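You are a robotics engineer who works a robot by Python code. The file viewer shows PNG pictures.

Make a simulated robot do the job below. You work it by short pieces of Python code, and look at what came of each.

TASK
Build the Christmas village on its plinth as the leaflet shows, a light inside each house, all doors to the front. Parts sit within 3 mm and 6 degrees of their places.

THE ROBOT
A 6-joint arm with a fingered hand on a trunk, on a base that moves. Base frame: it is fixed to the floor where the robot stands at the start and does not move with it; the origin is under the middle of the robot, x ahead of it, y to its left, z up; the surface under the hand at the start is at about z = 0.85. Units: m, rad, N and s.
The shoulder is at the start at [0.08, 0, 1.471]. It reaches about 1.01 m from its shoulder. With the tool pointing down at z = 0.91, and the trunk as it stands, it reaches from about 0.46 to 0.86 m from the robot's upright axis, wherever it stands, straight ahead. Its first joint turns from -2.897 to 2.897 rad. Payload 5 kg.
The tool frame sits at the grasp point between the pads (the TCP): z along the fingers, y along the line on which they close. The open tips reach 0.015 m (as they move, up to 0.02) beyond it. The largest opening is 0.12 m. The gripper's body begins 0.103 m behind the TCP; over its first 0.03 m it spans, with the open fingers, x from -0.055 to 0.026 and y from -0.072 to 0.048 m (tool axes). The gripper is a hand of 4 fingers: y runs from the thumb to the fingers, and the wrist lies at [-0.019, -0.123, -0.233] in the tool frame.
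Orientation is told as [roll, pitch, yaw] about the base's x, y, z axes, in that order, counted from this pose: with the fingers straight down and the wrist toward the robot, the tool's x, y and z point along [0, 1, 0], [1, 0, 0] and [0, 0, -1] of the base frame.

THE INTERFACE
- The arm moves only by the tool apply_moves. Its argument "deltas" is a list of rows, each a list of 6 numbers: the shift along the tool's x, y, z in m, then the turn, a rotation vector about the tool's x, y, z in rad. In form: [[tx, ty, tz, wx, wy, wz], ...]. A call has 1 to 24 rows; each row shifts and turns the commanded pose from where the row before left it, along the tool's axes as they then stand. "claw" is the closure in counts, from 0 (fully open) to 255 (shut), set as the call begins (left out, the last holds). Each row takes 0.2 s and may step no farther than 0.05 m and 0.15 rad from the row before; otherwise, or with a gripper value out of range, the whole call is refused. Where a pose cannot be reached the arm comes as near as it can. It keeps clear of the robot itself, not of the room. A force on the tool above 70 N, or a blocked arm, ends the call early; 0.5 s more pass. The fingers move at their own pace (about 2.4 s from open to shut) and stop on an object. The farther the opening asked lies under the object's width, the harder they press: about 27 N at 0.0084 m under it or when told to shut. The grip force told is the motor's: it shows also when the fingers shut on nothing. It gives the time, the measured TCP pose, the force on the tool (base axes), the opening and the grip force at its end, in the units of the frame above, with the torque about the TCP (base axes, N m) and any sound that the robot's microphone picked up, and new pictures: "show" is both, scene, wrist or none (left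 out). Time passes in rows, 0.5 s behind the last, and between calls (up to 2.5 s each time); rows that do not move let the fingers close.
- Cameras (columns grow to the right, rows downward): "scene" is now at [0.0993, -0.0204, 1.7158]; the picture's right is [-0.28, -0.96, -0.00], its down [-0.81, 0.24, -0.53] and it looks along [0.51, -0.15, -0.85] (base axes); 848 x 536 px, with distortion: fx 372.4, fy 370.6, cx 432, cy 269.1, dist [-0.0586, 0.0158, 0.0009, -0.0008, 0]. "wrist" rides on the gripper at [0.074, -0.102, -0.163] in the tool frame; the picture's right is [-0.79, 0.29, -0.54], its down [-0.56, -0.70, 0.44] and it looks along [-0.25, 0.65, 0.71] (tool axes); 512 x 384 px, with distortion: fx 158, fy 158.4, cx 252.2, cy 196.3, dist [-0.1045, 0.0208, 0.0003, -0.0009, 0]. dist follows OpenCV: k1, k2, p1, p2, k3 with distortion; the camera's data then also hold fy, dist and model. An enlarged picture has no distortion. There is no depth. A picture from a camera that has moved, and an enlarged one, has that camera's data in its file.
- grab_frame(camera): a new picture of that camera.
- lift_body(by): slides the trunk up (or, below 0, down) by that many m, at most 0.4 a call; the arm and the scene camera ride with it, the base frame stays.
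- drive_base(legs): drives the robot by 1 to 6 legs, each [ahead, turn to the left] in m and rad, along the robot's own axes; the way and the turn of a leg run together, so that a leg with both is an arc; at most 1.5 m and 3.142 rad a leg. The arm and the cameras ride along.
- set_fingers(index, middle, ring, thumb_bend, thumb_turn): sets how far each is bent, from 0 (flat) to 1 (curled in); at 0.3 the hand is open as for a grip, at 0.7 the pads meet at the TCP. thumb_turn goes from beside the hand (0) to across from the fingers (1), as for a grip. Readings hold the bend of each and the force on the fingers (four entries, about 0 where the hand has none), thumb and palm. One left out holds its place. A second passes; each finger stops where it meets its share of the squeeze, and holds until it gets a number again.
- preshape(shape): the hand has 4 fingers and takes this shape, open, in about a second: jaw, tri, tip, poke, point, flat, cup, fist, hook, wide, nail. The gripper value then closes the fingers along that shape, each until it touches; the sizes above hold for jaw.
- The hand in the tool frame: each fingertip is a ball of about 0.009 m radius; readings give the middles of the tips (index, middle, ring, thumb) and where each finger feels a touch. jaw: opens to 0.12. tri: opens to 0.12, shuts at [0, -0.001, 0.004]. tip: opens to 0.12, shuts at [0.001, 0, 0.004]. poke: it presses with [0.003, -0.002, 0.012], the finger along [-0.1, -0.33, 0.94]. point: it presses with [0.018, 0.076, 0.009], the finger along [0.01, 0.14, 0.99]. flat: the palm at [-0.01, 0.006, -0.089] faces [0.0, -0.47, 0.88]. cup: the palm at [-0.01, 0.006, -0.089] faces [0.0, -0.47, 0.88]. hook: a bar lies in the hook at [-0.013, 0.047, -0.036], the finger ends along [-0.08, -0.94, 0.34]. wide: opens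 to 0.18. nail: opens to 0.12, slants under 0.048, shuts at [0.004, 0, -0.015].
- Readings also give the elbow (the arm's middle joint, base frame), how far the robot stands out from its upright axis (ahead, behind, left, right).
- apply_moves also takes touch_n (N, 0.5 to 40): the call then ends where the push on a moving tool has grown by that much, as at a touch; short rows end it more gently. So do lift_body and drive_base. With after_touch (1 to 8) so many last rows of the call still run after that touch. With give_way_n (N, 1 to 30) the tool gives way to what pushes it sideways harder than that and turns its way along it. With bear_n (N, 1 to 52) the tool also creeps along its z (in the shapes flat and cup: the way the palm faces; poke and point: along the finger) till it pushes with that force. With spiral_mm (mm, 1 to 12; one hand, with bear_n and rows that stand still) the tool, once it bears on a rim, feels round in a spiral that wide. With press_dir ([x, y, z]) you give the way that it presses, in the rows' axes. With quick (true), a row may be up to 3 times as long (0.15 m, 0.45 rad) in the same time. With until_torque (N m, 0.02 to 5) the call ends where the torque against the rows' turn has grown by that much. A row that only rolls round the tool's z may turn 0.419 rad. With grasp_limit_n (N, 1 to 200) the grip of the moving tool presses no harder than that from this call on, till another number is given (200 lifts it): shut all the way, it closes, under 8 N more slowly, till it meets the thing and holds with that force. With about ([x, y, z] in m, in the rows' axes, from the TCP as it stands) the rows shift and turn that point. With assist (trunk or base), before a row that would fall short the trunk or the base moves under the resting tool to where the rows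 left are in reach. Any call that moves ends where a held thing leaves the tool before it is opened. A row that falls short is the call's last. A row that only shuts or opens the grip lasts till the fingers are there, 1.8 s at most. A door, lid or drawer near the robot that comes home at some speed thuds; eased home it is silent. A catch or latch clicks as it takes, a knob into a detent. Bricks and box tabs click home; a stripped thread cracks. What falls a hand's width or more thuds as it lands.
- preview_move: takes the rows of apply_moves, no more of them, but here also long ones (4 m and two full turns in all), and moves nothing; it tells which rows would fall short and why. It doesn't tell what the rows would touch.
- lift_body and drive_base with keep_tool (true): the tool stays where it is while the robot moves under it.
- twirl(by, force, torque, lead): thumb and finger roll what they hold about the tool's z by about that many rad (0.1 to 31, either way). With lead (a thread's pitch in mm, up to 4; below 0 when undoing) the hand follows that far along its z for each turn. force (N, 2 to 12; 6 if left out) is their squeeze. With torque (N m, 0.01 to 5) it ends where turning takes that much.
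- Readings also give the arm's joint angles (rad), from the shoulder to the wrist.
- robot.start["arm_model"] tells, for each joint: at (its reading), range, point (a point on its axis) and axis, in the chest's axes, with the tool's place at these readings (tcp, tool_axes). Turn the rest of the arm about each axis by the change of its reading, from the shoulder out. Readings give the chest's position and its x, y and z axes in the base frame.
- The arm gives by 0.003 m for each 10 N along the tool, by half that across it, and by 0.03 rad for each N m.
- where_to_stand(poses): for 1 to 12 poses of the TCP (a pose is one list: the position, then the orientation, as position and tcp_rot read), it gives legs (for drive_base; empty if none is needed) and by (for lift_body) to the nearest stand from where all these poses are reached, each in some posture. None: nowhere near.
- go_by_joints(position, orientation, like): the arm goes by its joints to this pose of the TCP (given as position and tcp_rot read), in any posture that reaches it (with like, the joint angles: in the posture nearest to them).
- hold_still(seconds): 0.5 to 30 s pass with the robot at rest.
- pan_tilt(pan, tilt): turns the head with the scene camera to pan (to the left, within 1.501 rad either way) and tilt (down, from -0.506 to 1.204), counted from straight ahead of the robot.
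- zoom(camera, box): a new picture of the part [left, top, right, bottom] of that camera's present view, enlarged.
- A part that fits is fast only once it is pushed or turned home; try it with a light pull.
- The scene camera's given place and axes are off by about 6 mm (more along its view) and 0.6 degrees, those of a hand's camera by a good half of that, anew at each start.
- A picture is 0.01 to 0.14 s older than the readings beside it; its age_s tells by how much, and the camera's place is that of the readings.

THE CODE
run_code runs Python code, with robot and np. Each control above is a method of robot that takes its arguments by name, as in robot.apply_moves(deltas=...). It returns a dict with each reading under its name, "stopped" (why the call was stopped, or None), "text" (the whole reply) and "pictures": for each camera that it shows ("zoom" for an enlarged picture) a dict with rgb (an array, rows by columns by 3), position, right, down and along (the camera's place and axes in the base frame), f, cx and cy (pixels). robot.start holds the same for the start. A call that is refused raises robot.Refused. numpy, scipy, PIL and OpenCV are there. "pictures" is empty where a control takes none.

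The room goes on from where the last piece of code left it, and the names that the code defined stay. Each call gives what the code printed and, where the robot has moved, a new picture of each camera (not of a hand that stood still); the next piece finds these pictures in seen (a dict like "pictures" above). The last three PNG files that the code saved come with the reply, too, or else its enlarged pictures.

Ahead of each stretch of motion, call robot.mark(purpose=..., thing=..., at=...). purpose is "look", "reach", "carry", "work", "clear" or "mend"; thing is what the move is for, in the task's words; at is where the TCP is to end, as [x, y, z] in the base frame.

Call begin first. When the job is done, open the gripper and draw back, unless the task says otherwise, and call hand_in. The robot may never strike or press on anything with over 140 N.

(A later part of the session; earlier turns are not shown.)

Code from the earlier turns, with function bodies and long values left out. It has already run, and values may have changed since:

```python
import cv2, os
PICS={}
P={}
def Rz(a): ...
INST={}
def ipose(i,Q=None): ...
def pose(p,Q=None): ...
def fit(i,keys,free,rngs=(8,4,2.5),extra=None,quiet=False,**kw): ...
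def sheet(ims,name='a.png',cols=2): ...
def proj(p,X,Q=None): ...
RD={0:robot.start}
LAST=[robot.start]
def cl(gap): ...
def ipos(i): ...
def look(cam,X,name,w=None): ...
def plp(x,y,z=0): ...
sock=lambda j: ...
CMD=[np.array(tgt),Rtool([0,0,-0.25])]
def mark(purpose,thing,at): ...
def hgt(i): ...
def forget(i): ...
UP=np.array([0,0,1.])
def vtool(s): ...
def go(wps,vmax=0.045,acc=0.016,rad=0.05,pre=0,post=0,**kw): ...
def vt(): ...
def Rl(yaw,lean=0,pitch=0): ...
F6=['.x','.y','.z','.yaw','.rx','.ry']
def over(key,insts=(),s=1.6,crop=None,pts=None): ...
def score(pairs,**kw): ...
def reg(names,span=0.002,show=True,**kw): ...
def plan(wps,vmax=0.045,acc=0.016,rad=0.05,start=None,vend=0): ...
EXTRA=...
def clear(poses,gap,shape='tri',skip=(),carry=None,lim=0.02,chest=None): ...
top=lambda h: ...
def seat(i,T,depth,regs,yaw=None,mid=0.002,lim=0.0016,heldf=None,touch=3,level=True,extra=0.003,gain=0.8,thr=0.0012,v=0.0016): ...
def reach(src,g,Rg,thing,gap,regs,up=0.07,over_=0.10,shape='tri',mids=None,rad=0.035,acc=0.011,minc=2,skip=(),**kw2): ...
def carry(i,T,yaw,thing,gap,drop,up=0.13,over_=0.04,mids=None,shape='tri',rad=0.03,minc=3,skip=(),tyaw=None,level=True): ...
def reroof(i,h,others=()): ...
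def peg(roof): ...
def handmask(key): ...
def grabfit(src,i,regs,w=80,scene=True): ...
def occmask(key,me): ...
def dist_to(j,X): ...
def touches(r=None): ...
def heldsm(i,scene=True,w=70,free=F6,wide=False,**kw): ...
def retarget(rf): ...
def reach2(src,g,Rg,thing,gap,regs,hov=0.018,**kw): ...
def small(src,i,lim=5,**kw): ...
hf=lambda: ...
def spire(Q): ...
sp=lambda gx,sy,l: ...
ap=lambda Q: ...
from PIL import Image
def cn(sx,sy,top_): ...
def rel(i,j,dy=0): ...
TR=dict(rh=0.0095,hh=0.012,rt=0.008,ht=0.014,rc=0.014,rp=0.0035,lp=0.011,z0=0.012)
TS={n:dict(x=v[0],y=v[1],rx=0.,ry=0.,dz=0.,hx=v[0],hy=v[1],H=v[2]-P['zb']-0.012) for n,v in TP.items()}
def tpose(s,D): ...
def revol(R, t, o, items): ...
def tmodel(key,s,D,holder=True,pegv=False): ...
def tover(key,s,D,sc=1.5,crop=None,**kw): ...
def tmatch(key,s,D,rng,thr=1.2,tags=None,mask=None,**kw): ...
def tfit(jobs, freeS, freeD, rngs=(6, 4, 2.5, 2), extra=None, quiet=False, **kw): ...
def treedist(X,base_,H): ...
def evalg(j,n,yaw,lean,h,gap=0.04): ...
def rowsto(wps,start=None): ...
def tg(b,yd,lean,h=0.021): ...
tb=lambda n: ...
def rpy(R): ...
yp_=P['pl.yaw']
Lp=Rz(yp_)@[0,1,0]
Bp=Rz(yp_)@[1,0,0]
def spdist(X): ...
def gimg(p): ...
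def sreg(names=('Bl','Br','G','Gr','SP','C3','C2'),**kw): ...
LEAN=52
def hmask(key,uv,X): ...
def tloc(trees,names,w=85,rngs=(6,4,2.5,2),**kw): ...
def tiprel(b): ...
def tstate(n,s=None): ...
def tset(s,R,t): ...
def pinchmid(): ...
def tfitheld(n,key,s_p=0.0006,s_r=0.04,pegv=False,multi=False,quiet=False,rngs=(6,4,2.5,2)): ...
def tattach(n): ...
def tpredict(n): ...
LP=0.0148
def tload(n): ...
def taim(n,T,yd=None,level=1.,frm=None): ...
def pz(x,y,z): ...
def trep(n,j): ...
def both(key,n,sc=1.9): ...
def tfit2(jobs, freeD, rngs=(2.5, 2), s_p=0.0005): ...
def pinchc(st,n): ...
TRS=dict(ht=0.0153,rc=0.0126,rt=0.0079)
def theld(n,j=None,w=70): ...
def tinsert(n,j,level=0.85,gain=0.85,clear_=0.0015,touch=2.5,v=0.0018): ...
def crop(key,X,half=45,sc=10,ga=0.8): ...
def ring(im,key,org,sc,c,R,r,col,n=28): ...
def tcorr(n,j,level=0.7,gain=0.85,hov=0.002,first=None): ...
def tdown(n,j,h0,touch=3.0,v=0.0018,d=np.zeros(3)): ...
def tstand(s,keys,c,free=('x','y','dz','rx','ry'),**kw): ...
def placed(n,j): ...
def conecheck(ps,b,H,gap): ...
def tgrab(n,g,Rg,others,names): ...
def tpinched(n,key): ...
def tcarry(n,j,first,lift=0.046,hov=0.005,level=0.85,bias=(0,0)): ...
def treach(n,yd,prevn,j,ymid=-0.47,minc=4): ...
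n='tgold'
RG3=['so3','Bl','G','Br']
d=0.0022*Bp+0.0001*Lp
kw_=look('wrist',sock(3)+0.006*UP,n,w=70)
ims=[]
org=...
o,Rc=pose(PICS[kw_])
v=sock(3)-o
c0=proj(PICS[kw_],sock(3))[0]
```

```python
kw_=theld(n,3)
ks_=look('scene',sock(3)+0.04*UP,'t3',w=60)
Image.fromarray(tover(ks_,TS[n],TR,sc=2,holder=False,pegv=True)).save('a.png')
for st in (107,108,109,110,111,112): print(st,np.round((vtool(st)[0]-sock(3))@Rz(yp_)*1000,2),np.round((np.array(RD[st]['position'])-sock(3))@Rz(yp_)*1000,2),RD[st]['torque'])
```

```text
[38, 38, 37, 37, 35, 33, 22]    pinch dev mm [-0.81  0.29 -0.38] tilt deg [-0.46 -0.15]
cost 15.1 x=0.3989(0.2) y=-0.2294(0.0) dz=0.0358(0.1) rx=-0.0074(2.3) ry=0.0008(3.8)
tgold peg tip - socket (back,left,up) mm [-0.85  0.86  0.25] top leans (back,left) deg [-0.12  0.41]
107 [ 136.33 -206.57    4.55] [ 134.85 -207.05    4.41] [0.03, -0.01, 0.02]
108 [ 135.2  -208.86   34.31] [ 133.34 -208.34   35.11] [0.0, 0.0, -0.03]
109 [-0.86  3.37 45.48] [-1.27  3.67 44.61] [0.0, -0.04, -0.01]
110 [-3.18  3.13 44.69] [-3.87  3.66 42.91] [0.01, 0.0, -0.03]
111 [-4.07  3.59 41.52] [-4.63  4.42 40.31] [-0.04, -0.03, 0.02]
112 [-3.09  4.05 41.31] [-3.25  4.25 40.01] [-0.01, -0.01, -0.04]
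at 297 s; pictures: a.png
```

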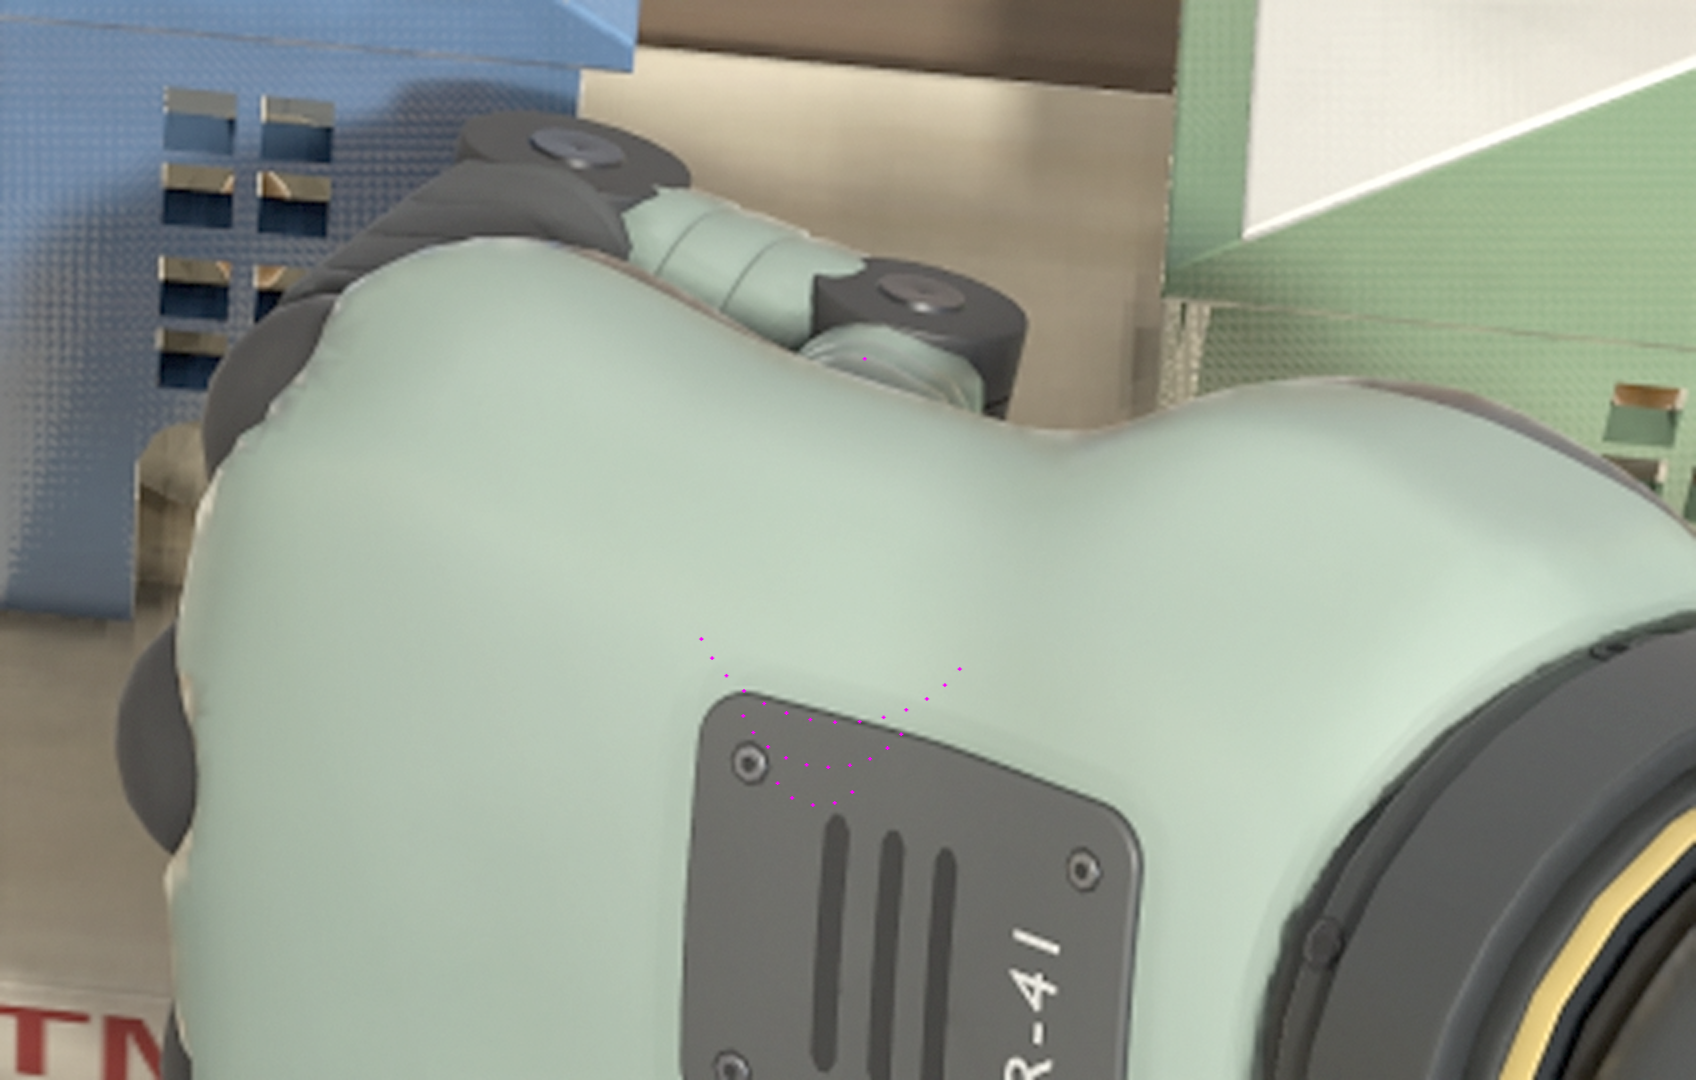

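```python
mark('mend','gold tree',tg(sock(3),90,LEAN,0.0228)[0])
d=0.0014*Bp-0.0008*Lp
r=go([(CMD[0]+0.0022*UP,CMD[1]),(CMD[0]+d+0.0027*UP,CMD[1])],vmax=0.002,acc=0.002,rad=0.0006)
prs=reg(RG3); kw_=theld(n,3); print(LAST[0]['fingertips'][::3],np.round((vt()[0]-sock(3))@Rz(yp_)*1000,2))
im,org=crop(kw_,sock(3)+0.002*UP,48,10,ga=0.7); ring(im,kw_,org,10,sock(3)+0.0004*UP,np.eye(3),0.0053,(255,0,0))
R,t=tpose(TS[n],TR); ring(im,kw_,org,10,t-TR['lp']*R[:,2],R,0.004,(0,0,255))
sheet([im,both(kw_,n)],'a.png',2)
```

```text
st113 t=298.0 pos [ 0.3992 -0.2265  0.9403] rot [-0.883  0.053  1.169] F [0.0, 0.0, -0.2] gap 0.021 grip 5.7 ff [5.3, 0.0, 0.0, 0.1, 5.7, 0.1] stop 
  | touch: [[0.0041, 0.0111, 0.0059], -, -, [0.0028, -0.0166, 0.0045]]
   rows 3 read-cmd mm [ 2.9 -0.6 -1.1] mrad [ 0.6 -2.5 -2. ]
scores [46, 36, 36, 34, 30, 21, 17, 15, 8] locate wrist 113 n 75 med 0.33 [ 0.0561  1.7209 -1.3331 -1.0927 -0.9134 -0.152 ] sd [0.48 0.52 0.23 2.18 1.96 1.77]
[37, 37, 28, 25, 25, 23, 21]    pinch dev mm [ 0.03 -0.03 -1.16] tilt deg [ 1.61 -1.66]
cost 15.6 x=0.3999(0.2) y=-0.2298(0.0) dz=0.0360(0.1) rx=0.0299(2.4) ry=-0.0294(3.3)
tgold peg tip - socket (back,left,up) mm [0.35 1.62 0.44] top leans (back,left) deg [-0.88 -2.24]
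[[0.0011, 0.0164, 0.005], [0.0019, -0.0234, 0.003]] [-1.81  3.25 42.62]
at 298 s; pictures: scene, wrist, a.png
```

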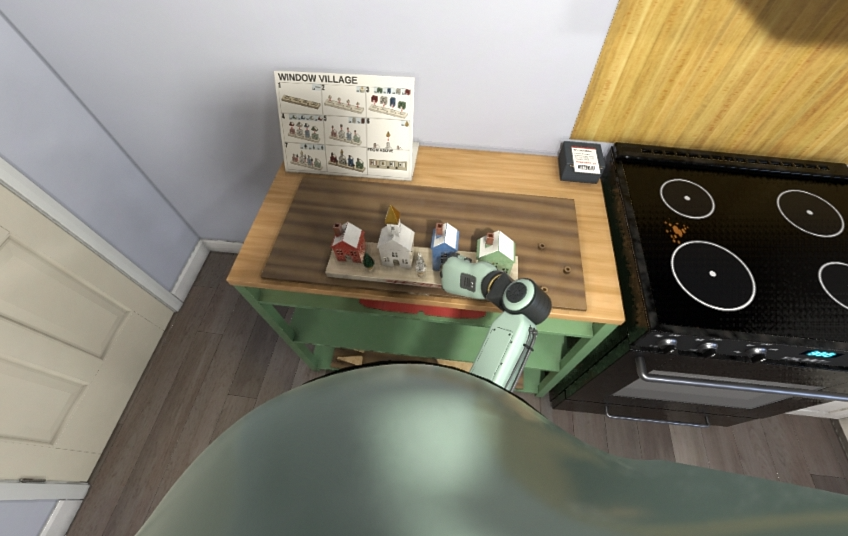

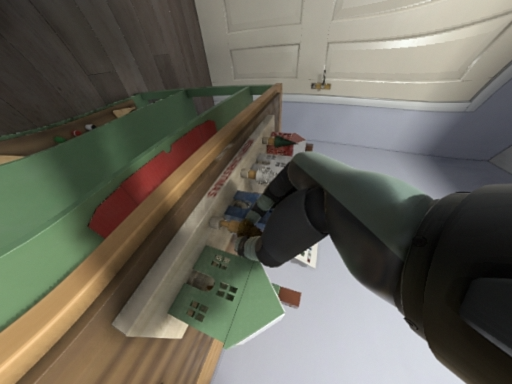

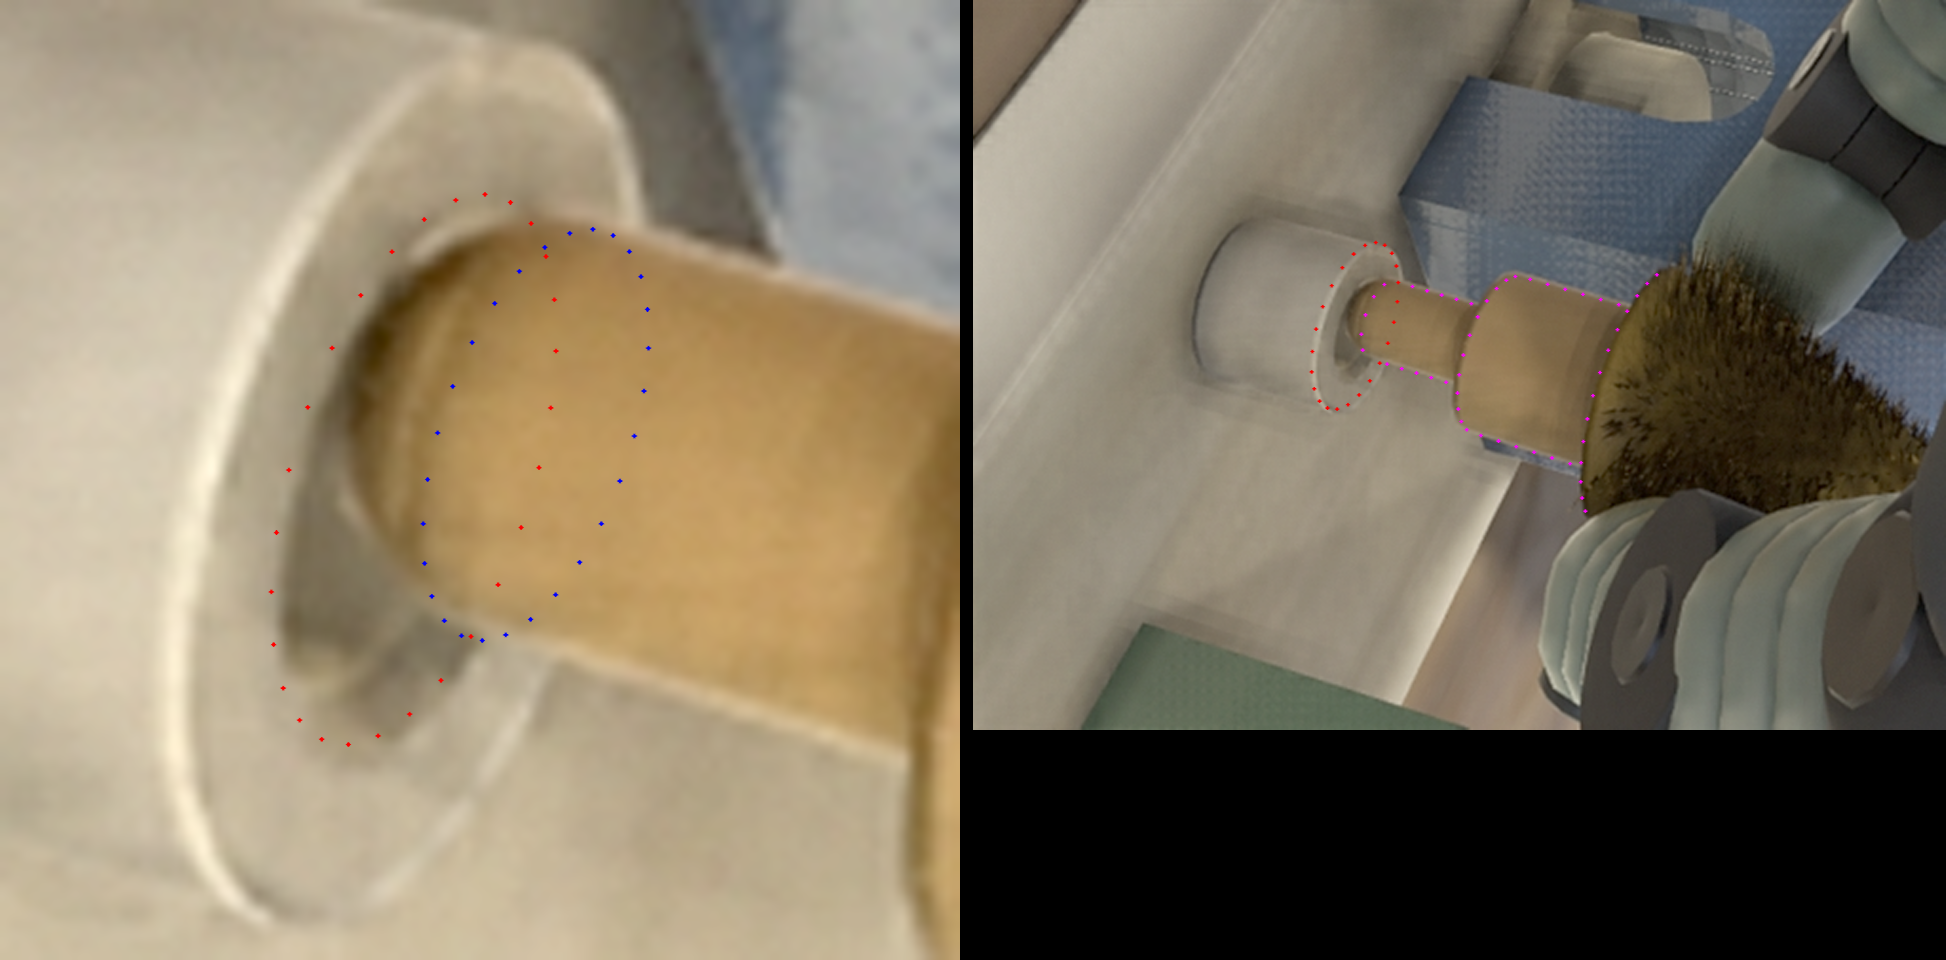

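```python
d=0.0004*Bp-0.0017*Lp
r=go([(CMD[0]+d+0.0006*UP,CMD[1]),(CMD[0]+d*1.0001+0.0002*UP,CMD[1]),(CMD[0]+d-(LP+0.004)*UP,CMD[1])],vmax=0.0015,acc=0.0015,rad=0.0002,touch_n=5.0)
prs=reg(RG3); tpredict(n); trep(n,3); kw_=look('wrist',sock(3)+0.006*UP,n,w=70); print(LAST[0]['fingertips'][::3],np.round((vt()[0]-sock(3))@Rz(yp_)*1000,2))
Image.fromarray(both(kw_,n,3)).save('a.png')
```

```text
st114 t=301.4 pos [ 0.3985 -0.2286  0.9274] rot [-0.888  0.049  1.168] F [0.8, 1.9, 1.3] gap 0.0212 grip 5.8 ff [6.9, 0.1, 0.0, 0.1, 4.6, 0.1] stop stopped in row 14: the force on the tool changed by as much as was asked
  | touch: [[0.004, 0.0119, 0.0054], -, -, [0.0022, -0.015, 0.005]]
   rows 15 read-cmd mm [ 2.5 -1.  -0. ] mrad [ 2.3 -8.6 -2.8]
scores [39, 37, 31, 29, 28, 25, 22, 22, 22] locate wrist 114 n 69 med 0.34 [ 0.9145 -0.0436 -1.417   0.4856  1.3452 -0.815 ] sd [0.49 0.51 0.22 2.21 2.03 1.78]
tgold peg tip - socket (back,left,up) mm [  1.83  -0.08 -13.78] top leans (back,left) deg [-0.96 -2.31]
[[0.0012, 0.0182, 0.0049], [-0.0004, -0.0236, 0.0038]] [-0.38  1.49 28.39]
at 301 s; pictures: scene, wrist, a.png
```

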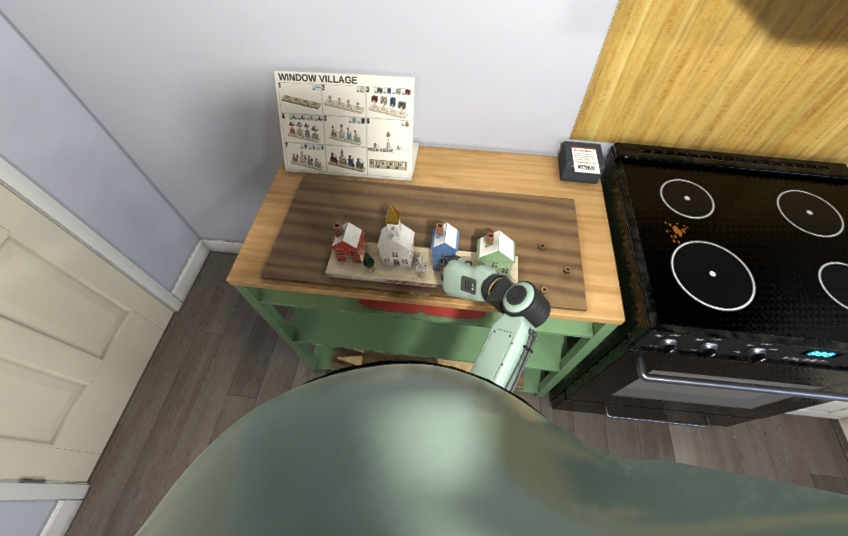

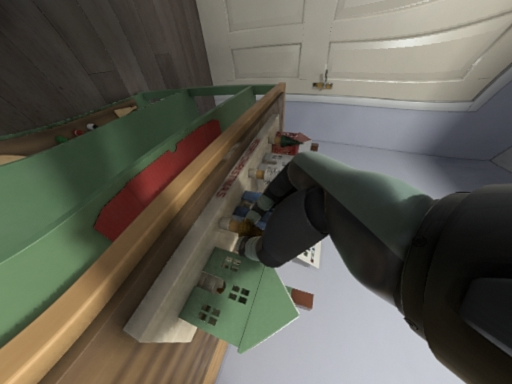

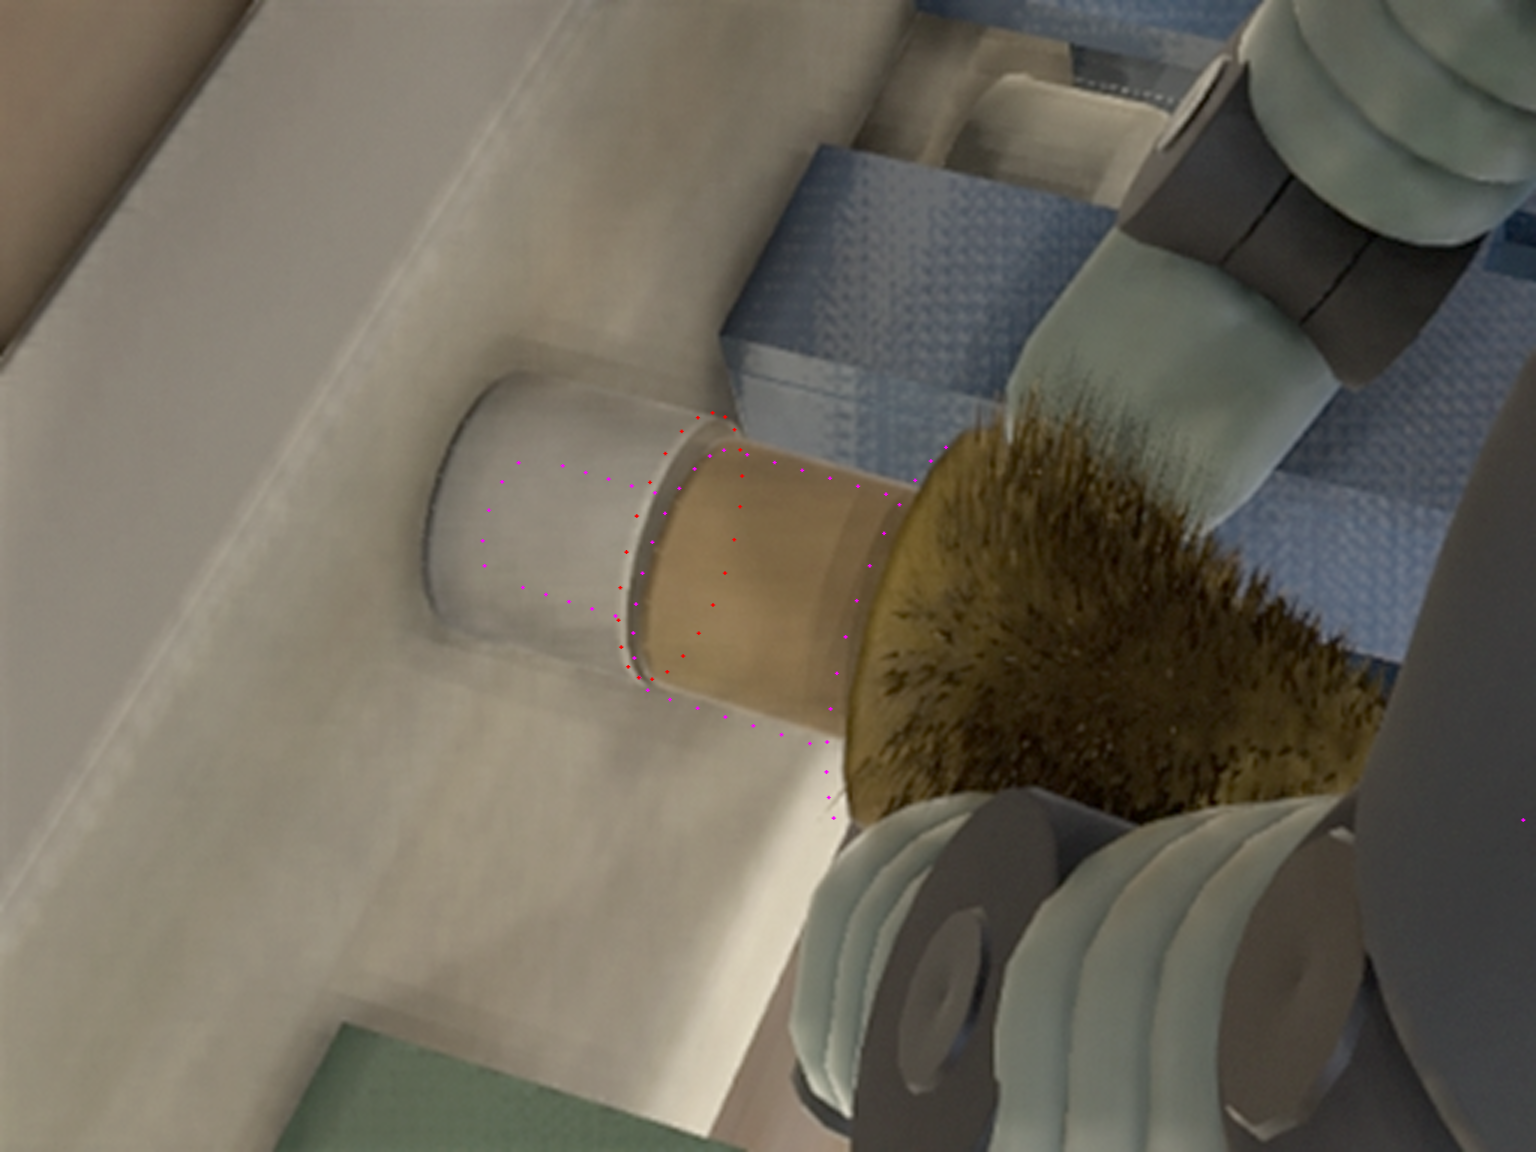

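```python
placed('tgold',3); off=vt()[0]-CMD[0]
a=CMD[0]-0.06*Bp+0.028*UP; wp=[(a,CMD[1])]; kw=dict(vmax=0.025,acc=0.007,rad=0.02)
rows,ps=plan(wp,start=tuple(CMD),**kw); ps=[(p+off,R) for p,R in [tuple(CMD)]+ps]
c=clear(ps,0.042,'tip',('tgold_p',),lim=0.03); print(conecheck(ps,sock(3)+0.0015*UP,TS['tgold']['H'],0.042))
b=pz(-0.16,-0.40,1.01)-off; Rb=Rl(yp_+np.radians(70),45)
c2=clear([(a+off,CMD[1]),((a+b)/2+off,CMD[1]),(b+off,Rb)],0.12,'tri',(),lim=0.06)
print(robot.preview_move(deltas=rowsto([(a,CMD[1]),(b,Rb)]))['text'].split('\n')[0])
assert all(v[0]>=2 for v in c.values()) and all(v[0]>=15 for v in c2.values())
mark('clear','gold tree',b)
r=go(wp,pre=2,claw=cl(0.042),**kw)
prs=reg(['Bl','G','Br','Gr','Wh']); FW={j:look('wrist',sock(j)+0.02*UP,f't{j}',w=70 if j==3 else 55) for j in (1,2,3)}
r=go([(b,Rb)],vmax=0.025,acc=0.006,claw=0,post=2)
sheet([tover(FW[j],TS[m+'_p'],TR,sc=1.25,holder=False) for j,m in ((1,'tgreen'),(2,'twhite'),(3,'tgold'))],'a.png',3)
kv=look('scene',plp(0,-0.19,0.06),'village',w=220)
Image.fromarray(cv2.resize(PICS[kv]['rgb'],None,fx=2.2,fy=2.2,interpolation=cv2.INTER_CUBIC)).save('b.png')
```

```text
clearance {'Bl': (5, 'fing', 0), 'L3': (26, 'fing', 0), 'Gr': (20, 'thumb', 0), 'pl': (28, 'fing', 0), 'Br': (20, 'ring', 0), 'G': (4, 'thumb', 0)}
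(np.float64(5.2), 'thumb', 0)
clearance {'Bl': (58, 'fing', 0), 'tgold_p': (55, 'fing', 0), 'twhite_p': (39, 'fing', 0), 'pl': (59, 'fing', 0)}
every row is in reach
st115 t=304.6 pos [ 0.3433 -0.2075  0.9536] rot [-0.886  0.051  1.168] F [1.0, -0.2, -0.7] gap 0.0429 grip 0.0 ff [0.0, 0.0, 0.0, 0.0, 0.0, 0.0] stop 
   rows 9 read-cmd mm [ 2.5 -3.3 -1.8] mrad [ 1.3 -6.  -2.9]
scores [67, 57, 56, 55, 54, 53, 50, 49, 49] locate wrist 115 n 118 med 0.23 [ 0.6336  0.7053 -0.3314 -0.777   0.2465 -0.2444] sd [0.61 0.59 0.21 1.74 1.74 1.79]
st116 t=307.0 pos [ 0.2566 -0.2733  1.0078] rot [-0.787  0.003  0.828] F [-0.4, 0.1, 0.6] gap 0.1127 grip 0.1 ff [0.0, 0.0, 0.1, 0.0, 0.1, 0.0] stop 
  | mean force: [-0.25, 0.07, 0.02]
   rows 12 read-cmd mm [ 3.7 -1.4 -2.5] mrad [-3.3  0.9  6.4]
at 308 s; pictures: scene, wrist, a.png, b.png
```

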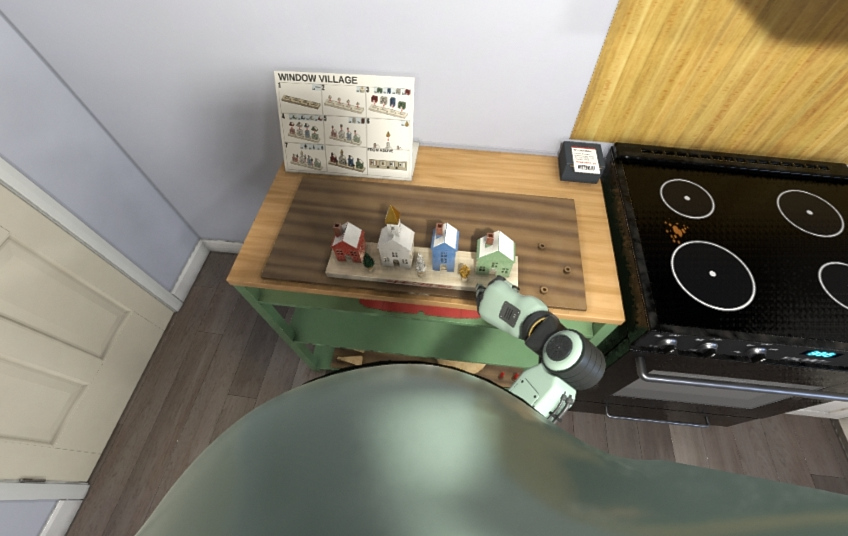

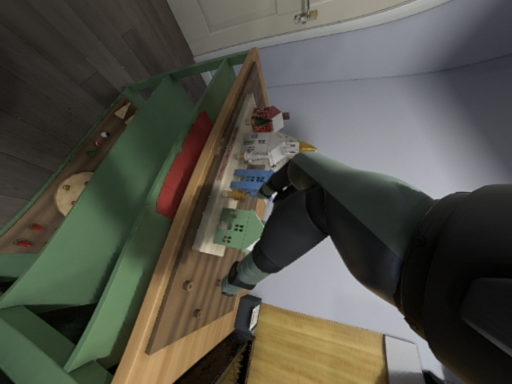

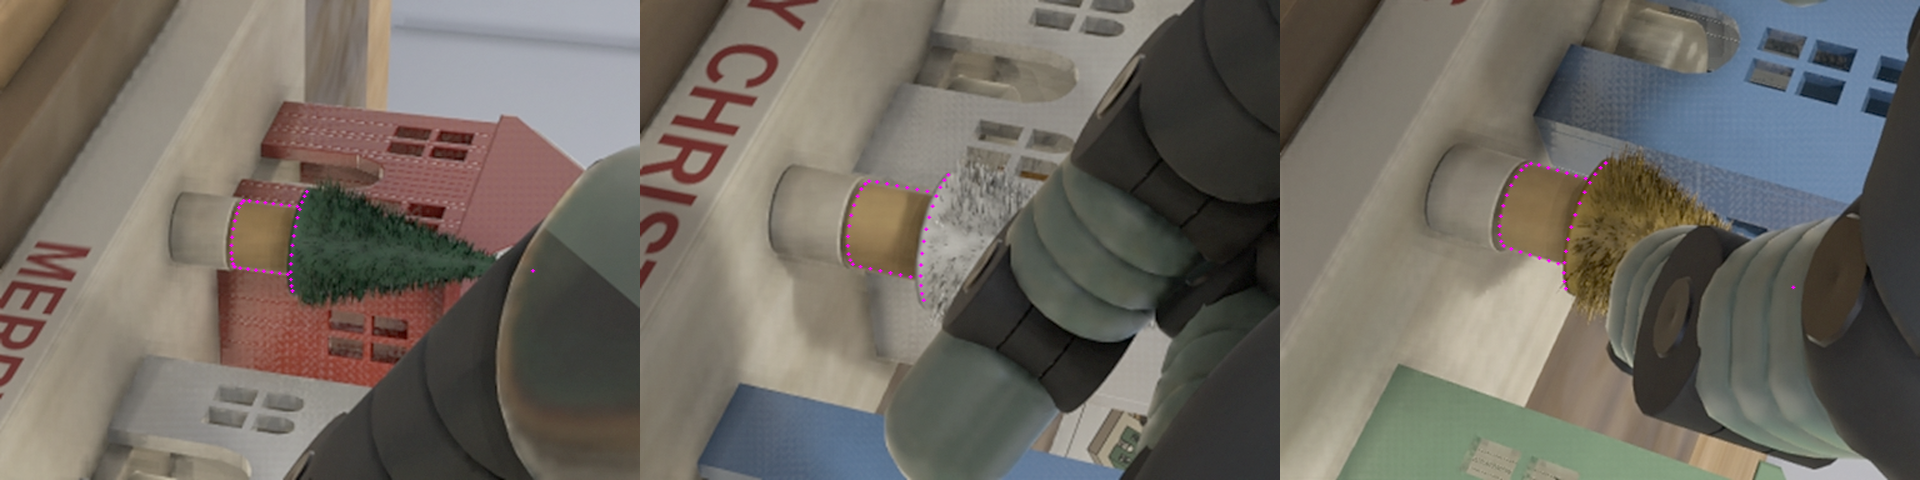

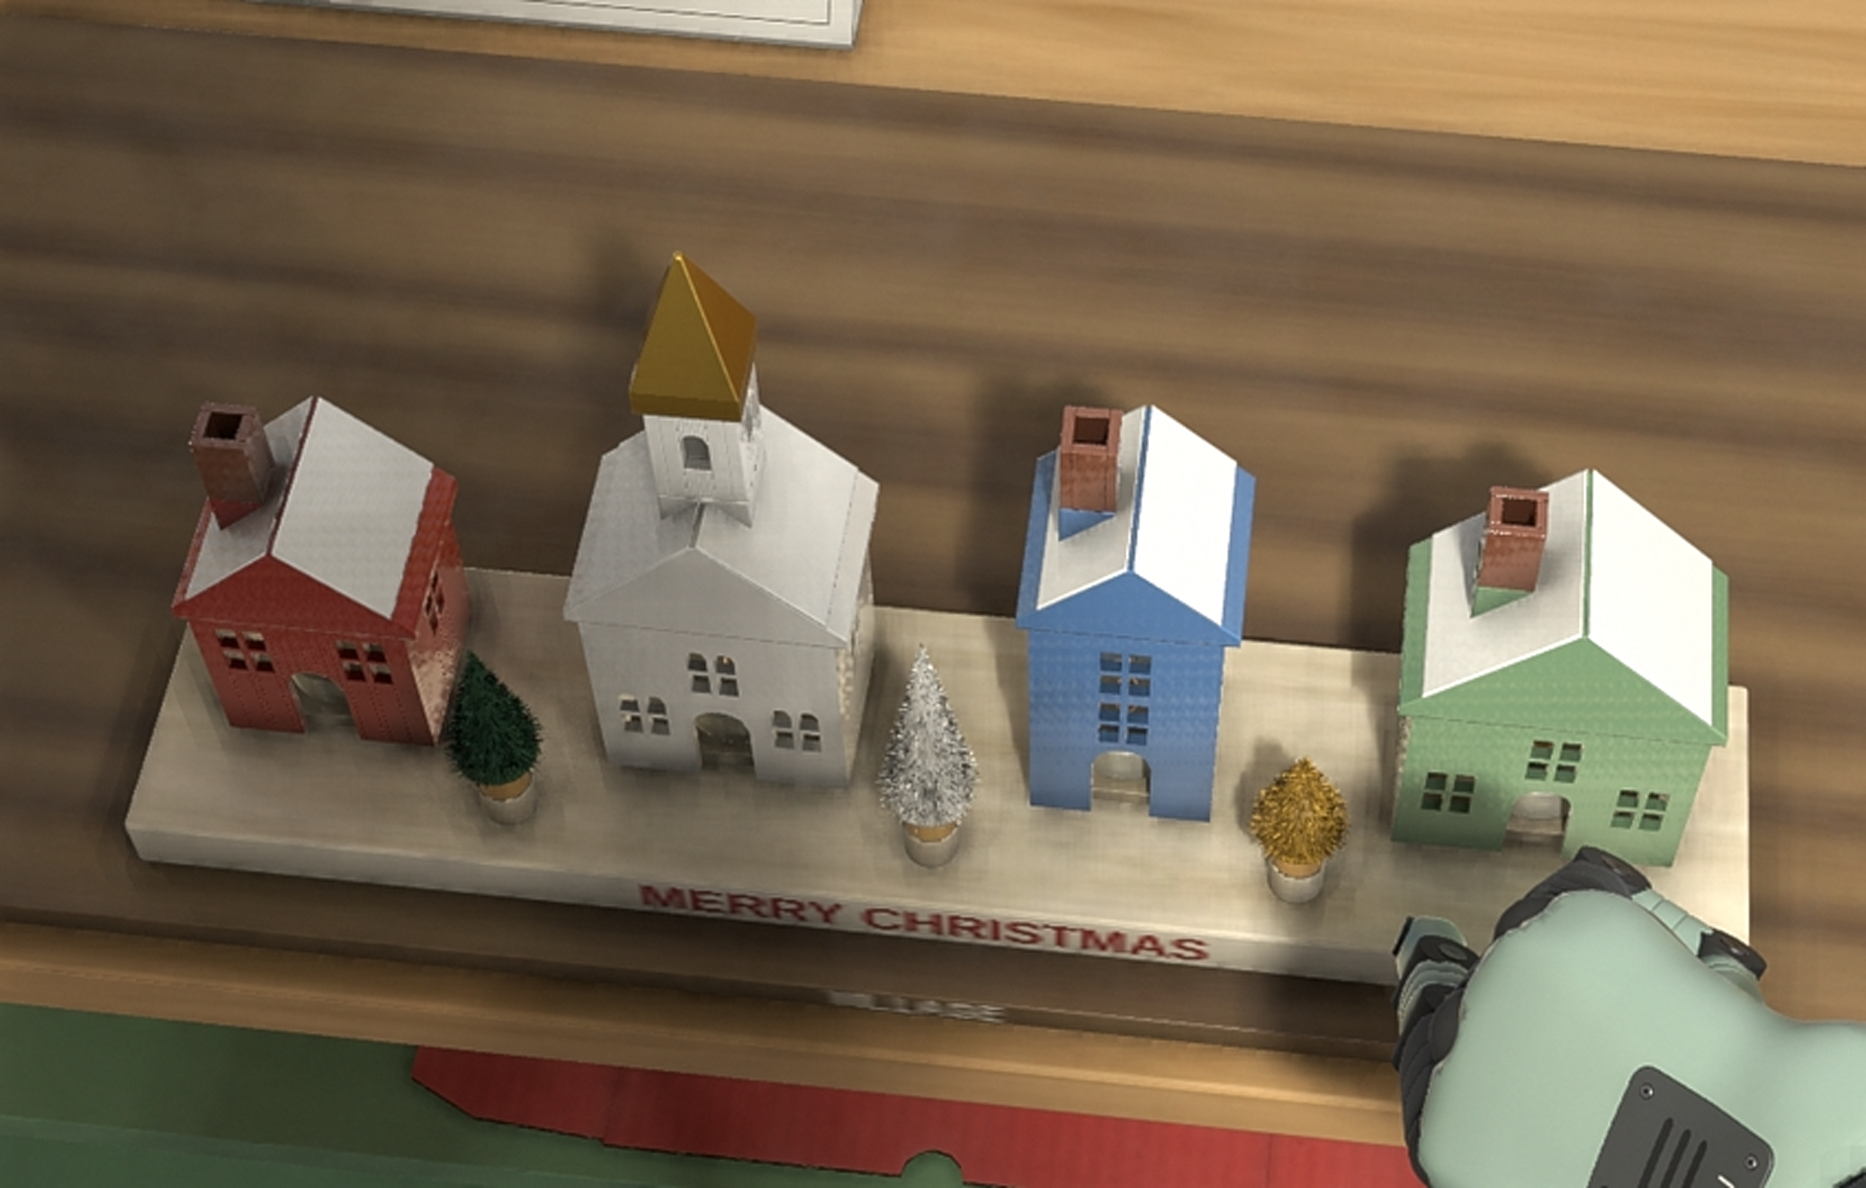

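```python
for nme in list(EXTRA):
    pass
sreg(('Bl','Br','G','Gr','Wh','Wr','Rd','Rr_'))
prs=reg(['Bl','G','Wh','Rd','Rr_'])
ims=[]; Rp,tp=ipose('pl')
for i,j,dy in [('Rd',1,0),('Rr_',1,0),('C1',1,P['Rr.py']),('Wh',2,0),('Wr',2,0),('To',2,0),('SP',2,0),('Bl',3,0),('Br',3,0),('C3',3,P['Rb.py']),('G',4,0),('Gr',4,0),('C2',4,P['Rg.py'])]:
    k=look('scene',ipos(i)+hgt(i)/2*UP,i+'f',w=100 if INST[i][0] in 'HR' else 60)
    fit(i,[k],['.x','.y','.yaw'],rngs=(4,2.5,2),quiet=True); forget(i); print(i,rel(i,j,dy))
    if i in('C1','SP','C3','C2'): ims.append(over(k,[i],s=0.58))
TR.update(TRS)
for j,m in ((1,'tgreen'),(2,'twhite'),(3,'tgold')):
    s=TS[m+'_p']; k=look('scene',sock(j)+0.03*UP,m+'f',w=65); k2=look('wrist',sock(j)+0.025*UP,m+'f',w=60)
    tfit([(s,k),(s,FW[j]),(s,k2)],['x','y','dz','rx','ry'],[],rngs=(4,2.5,2),mask=hmask,holder=False,quiet=True)
    R,t=tpose(s,TR); print(m,np.round((t-sock(j))@Rp*1000,1),'tilt',np.round(np.degrees([s['rx'],s['ry']]),1)); ims.append(tover(k,s,TR,sc=0.58,holder=False))
sheet(ims,'a.png',4)
sheet([cv2.resize(np.uint8(255*(PICS[look('wrist',plp(-0.028,P[f's{j}'],0.018),f'door{j}',w=45)]['rgb']/255.)**0.7),None,fx=0.95,fy=0.95) for j in (1,2,3,4)]+
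      [cv2.resize(np.uint8(255*(PICS[look('scene',plp(-0.028,P[f's{j}'],0.018),f'door{j}',w=45)]['rgb']/255.)**0.7),None,fx=0.57,fy=0.57) for j in (1,2,3,4)],'b.png',4)
for L,j in (('L1',1),('L2',2),('L3',3),('L4',4)): print(L,rel(L,j)[0])
```

```text
locate scene 116 n 644 med 0.66 [-1.7669  0.6571 -2.1071  0.5698  2.3332 -0.3504] sd [0.78 0.93 0.26 1.02 0.83 0.32]
scores [162, 156, 154, 142, 141, 138, 137, 136, 133] locate wrist 116 n 293 med 0.33 [ 1.6092 -0.7813 -0.8041  0.1938  0.3512 -0.257 ] sd [0.74 0.62 0.45 1.42 1.84 0.96]
Rd (array([-0.18, -1.05, -5.3 ]), np.float64(-0.14))
Rr_ (array([ 0.21, -1.22, 54.7 ]), np.float64(-0.11))
C1 (array([ 0.25, -1.35, 87.1 ]), np.float64(0.48))
Wh (array([-0.41, -0.41, -5.3 ]), np.float64(-0.75))
Wr (array([ 0.3 , -0.75, 72.55]), np.float64(-0.89))
To (array([ -0.2 ,  -0.59, 116.34]), np.float64(0.01))
SP (array([  0.79,   0.19, 154.24]), np.float64(0.17))
Bl (array([-0.08, -0.6 , -5.3 ]), np.float64(0.64))
Br (array([ 0.49, -1.07, 90.52]), np.float64(-0.02))
C3 (array([  0.98,  -0.98, 119.61]), np.float64(0.43))
G (array([-0.06, -1.08, -5.3 ]), np.float64(0.22))
Gr (array([ 0.23, -0.99, 64.38]), np.float64(-0.12))
C2 (array([ -0.49,   0.09, 102.42]), np.float64(-3.0))
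tgreen [-0.5 -0.5  0.2] tilt [-2.   3.9]
twhite [-0.7 -1.   2. ] tilt [-0.1  0.6]
tgold [-1.1 -0.4  2.1] tilt [-1.2  1.5]
L1 [ 0.  0. -4.]
L2 [-0.    0.05 -4.  ]
L3 [ 0.    0.12 -4.  ]
L4 [ 0.    0.21 -4.  ]
at 324 s; pictures: a.png, b.png
```

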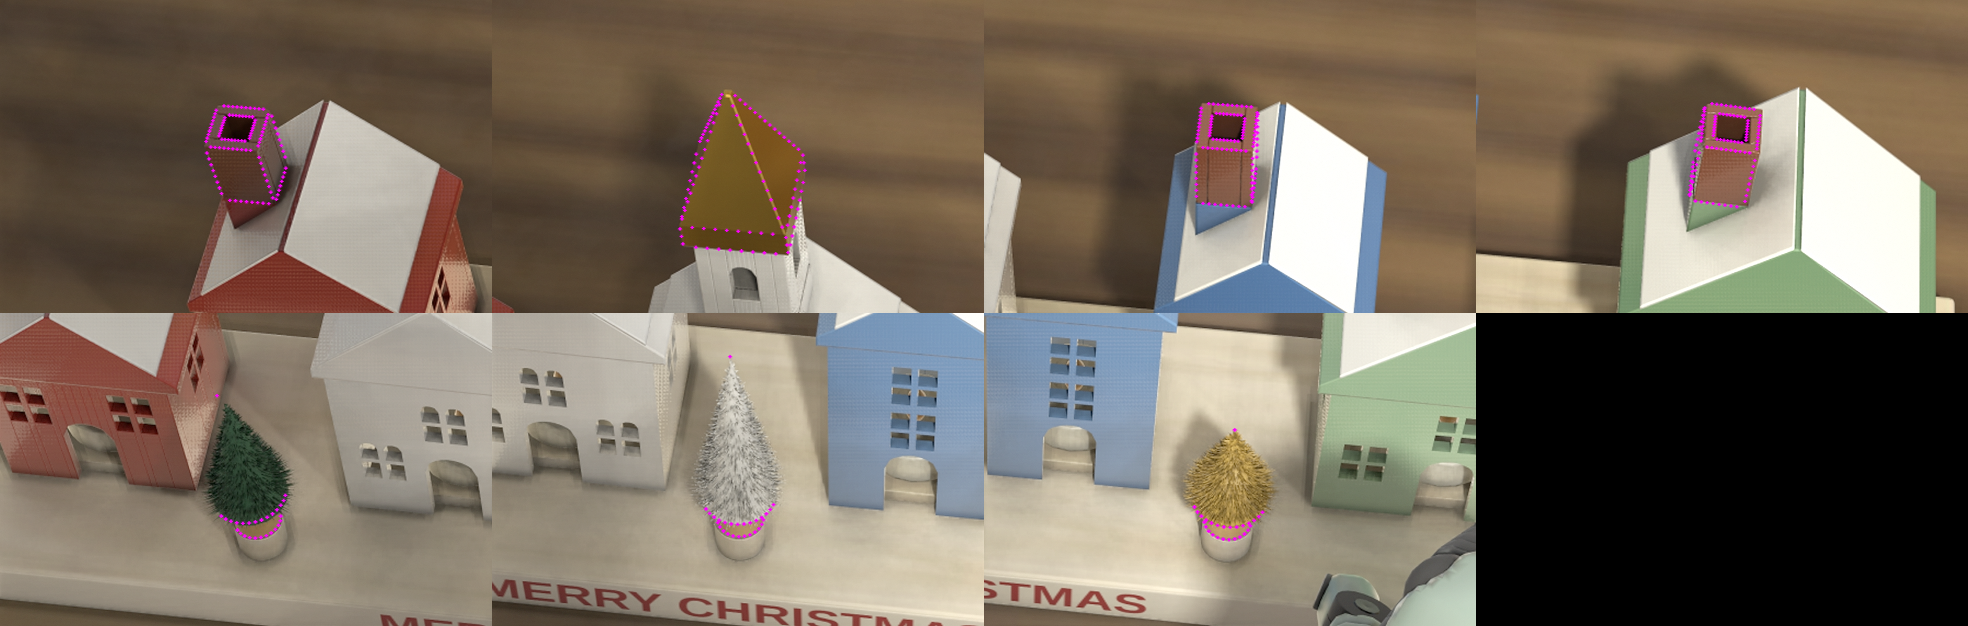

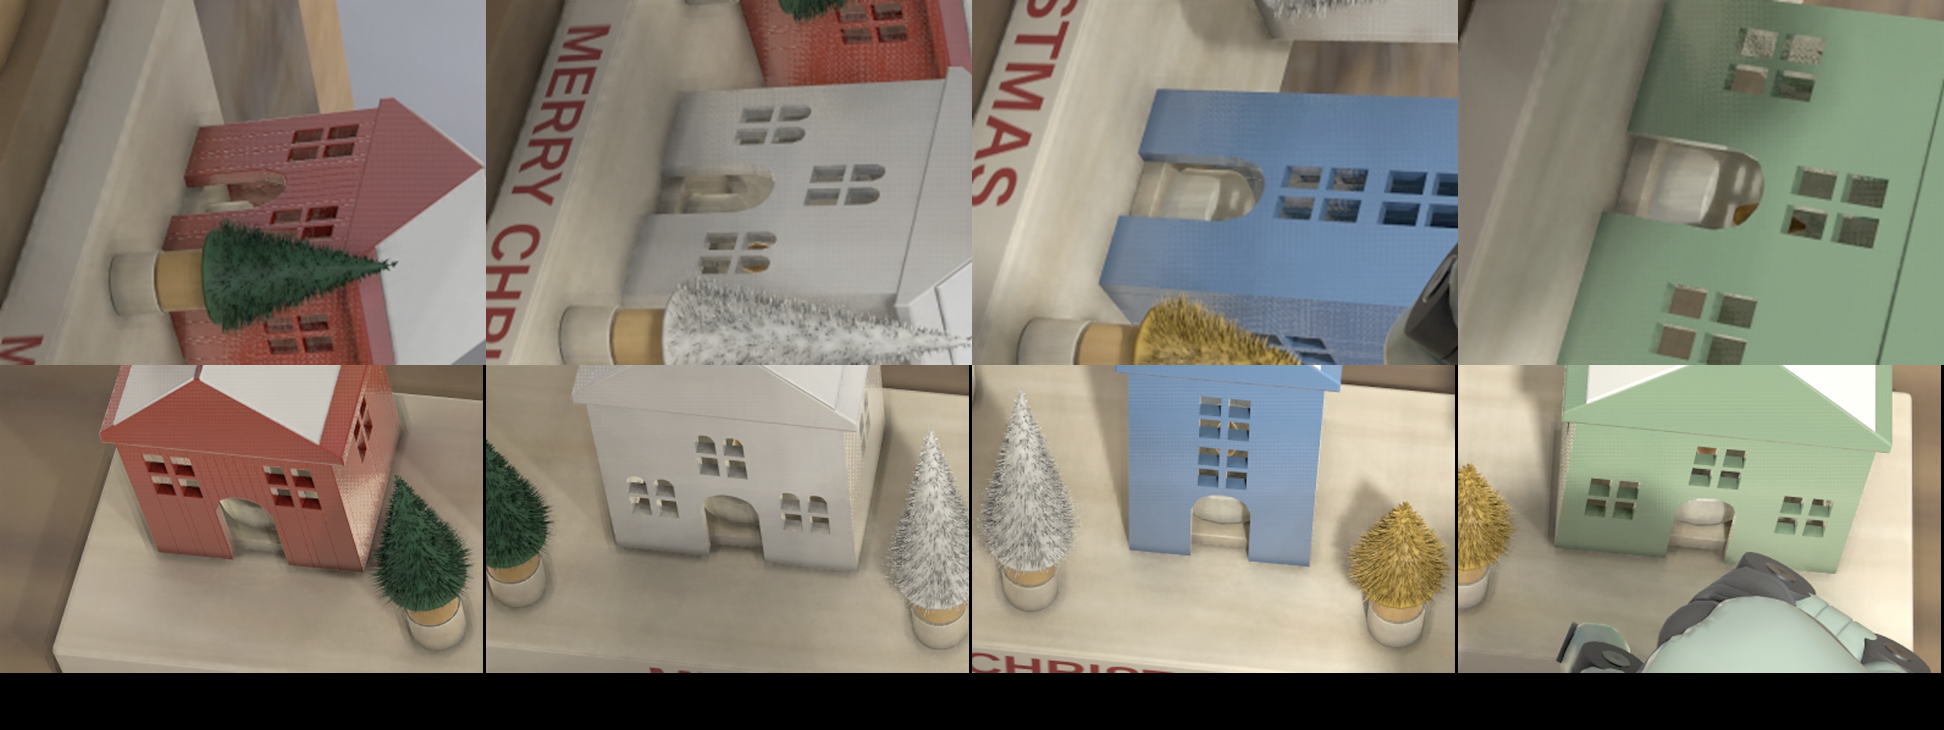

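```python
s=TS['tgreen_p']; tset(s,np.eye(3),sock(1)+0.0018*UP)
res=[]; k='s116_C2f'; b0={q:P['C2'+q] for q in F6}
for dy in (-.002,-.001,0,.001):
    for dx in (-.001,0,.001):
        for q in F6: P['C2'+q]=b0[q]
        P['C2.x']+=dx; P['C2.y']+=dy; P['C2.yaw']=yp_; P['C2.rx']=P['C2.ry']=0.
        fit('C2',[k],['.x','.y','.yaw'],rngs=(3,2),quiet=True); forget('C2'); res.append((score([('C2',k)]),{q:P['C2'+q] for q in F6}))
res.sort(key=lambda a:-a[0]); [P.__setitem__('C2'+q,v) for q,v in res[0][1].items()]; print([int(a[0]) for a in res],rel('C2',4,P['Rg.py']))
sheet([tover('s116_tgreenf',s,TR,sc=1.1,holder=False),tover('w116_tgreenf',s,TR,sc=1.55,holder=False),over(k,['C2'],s=1.1)],'a.png',2)
```

```text
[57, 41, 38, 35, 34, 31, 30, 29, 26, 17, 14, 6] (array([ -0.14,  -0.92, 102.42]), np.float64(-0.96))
at 324 s; pictures: a.png
```

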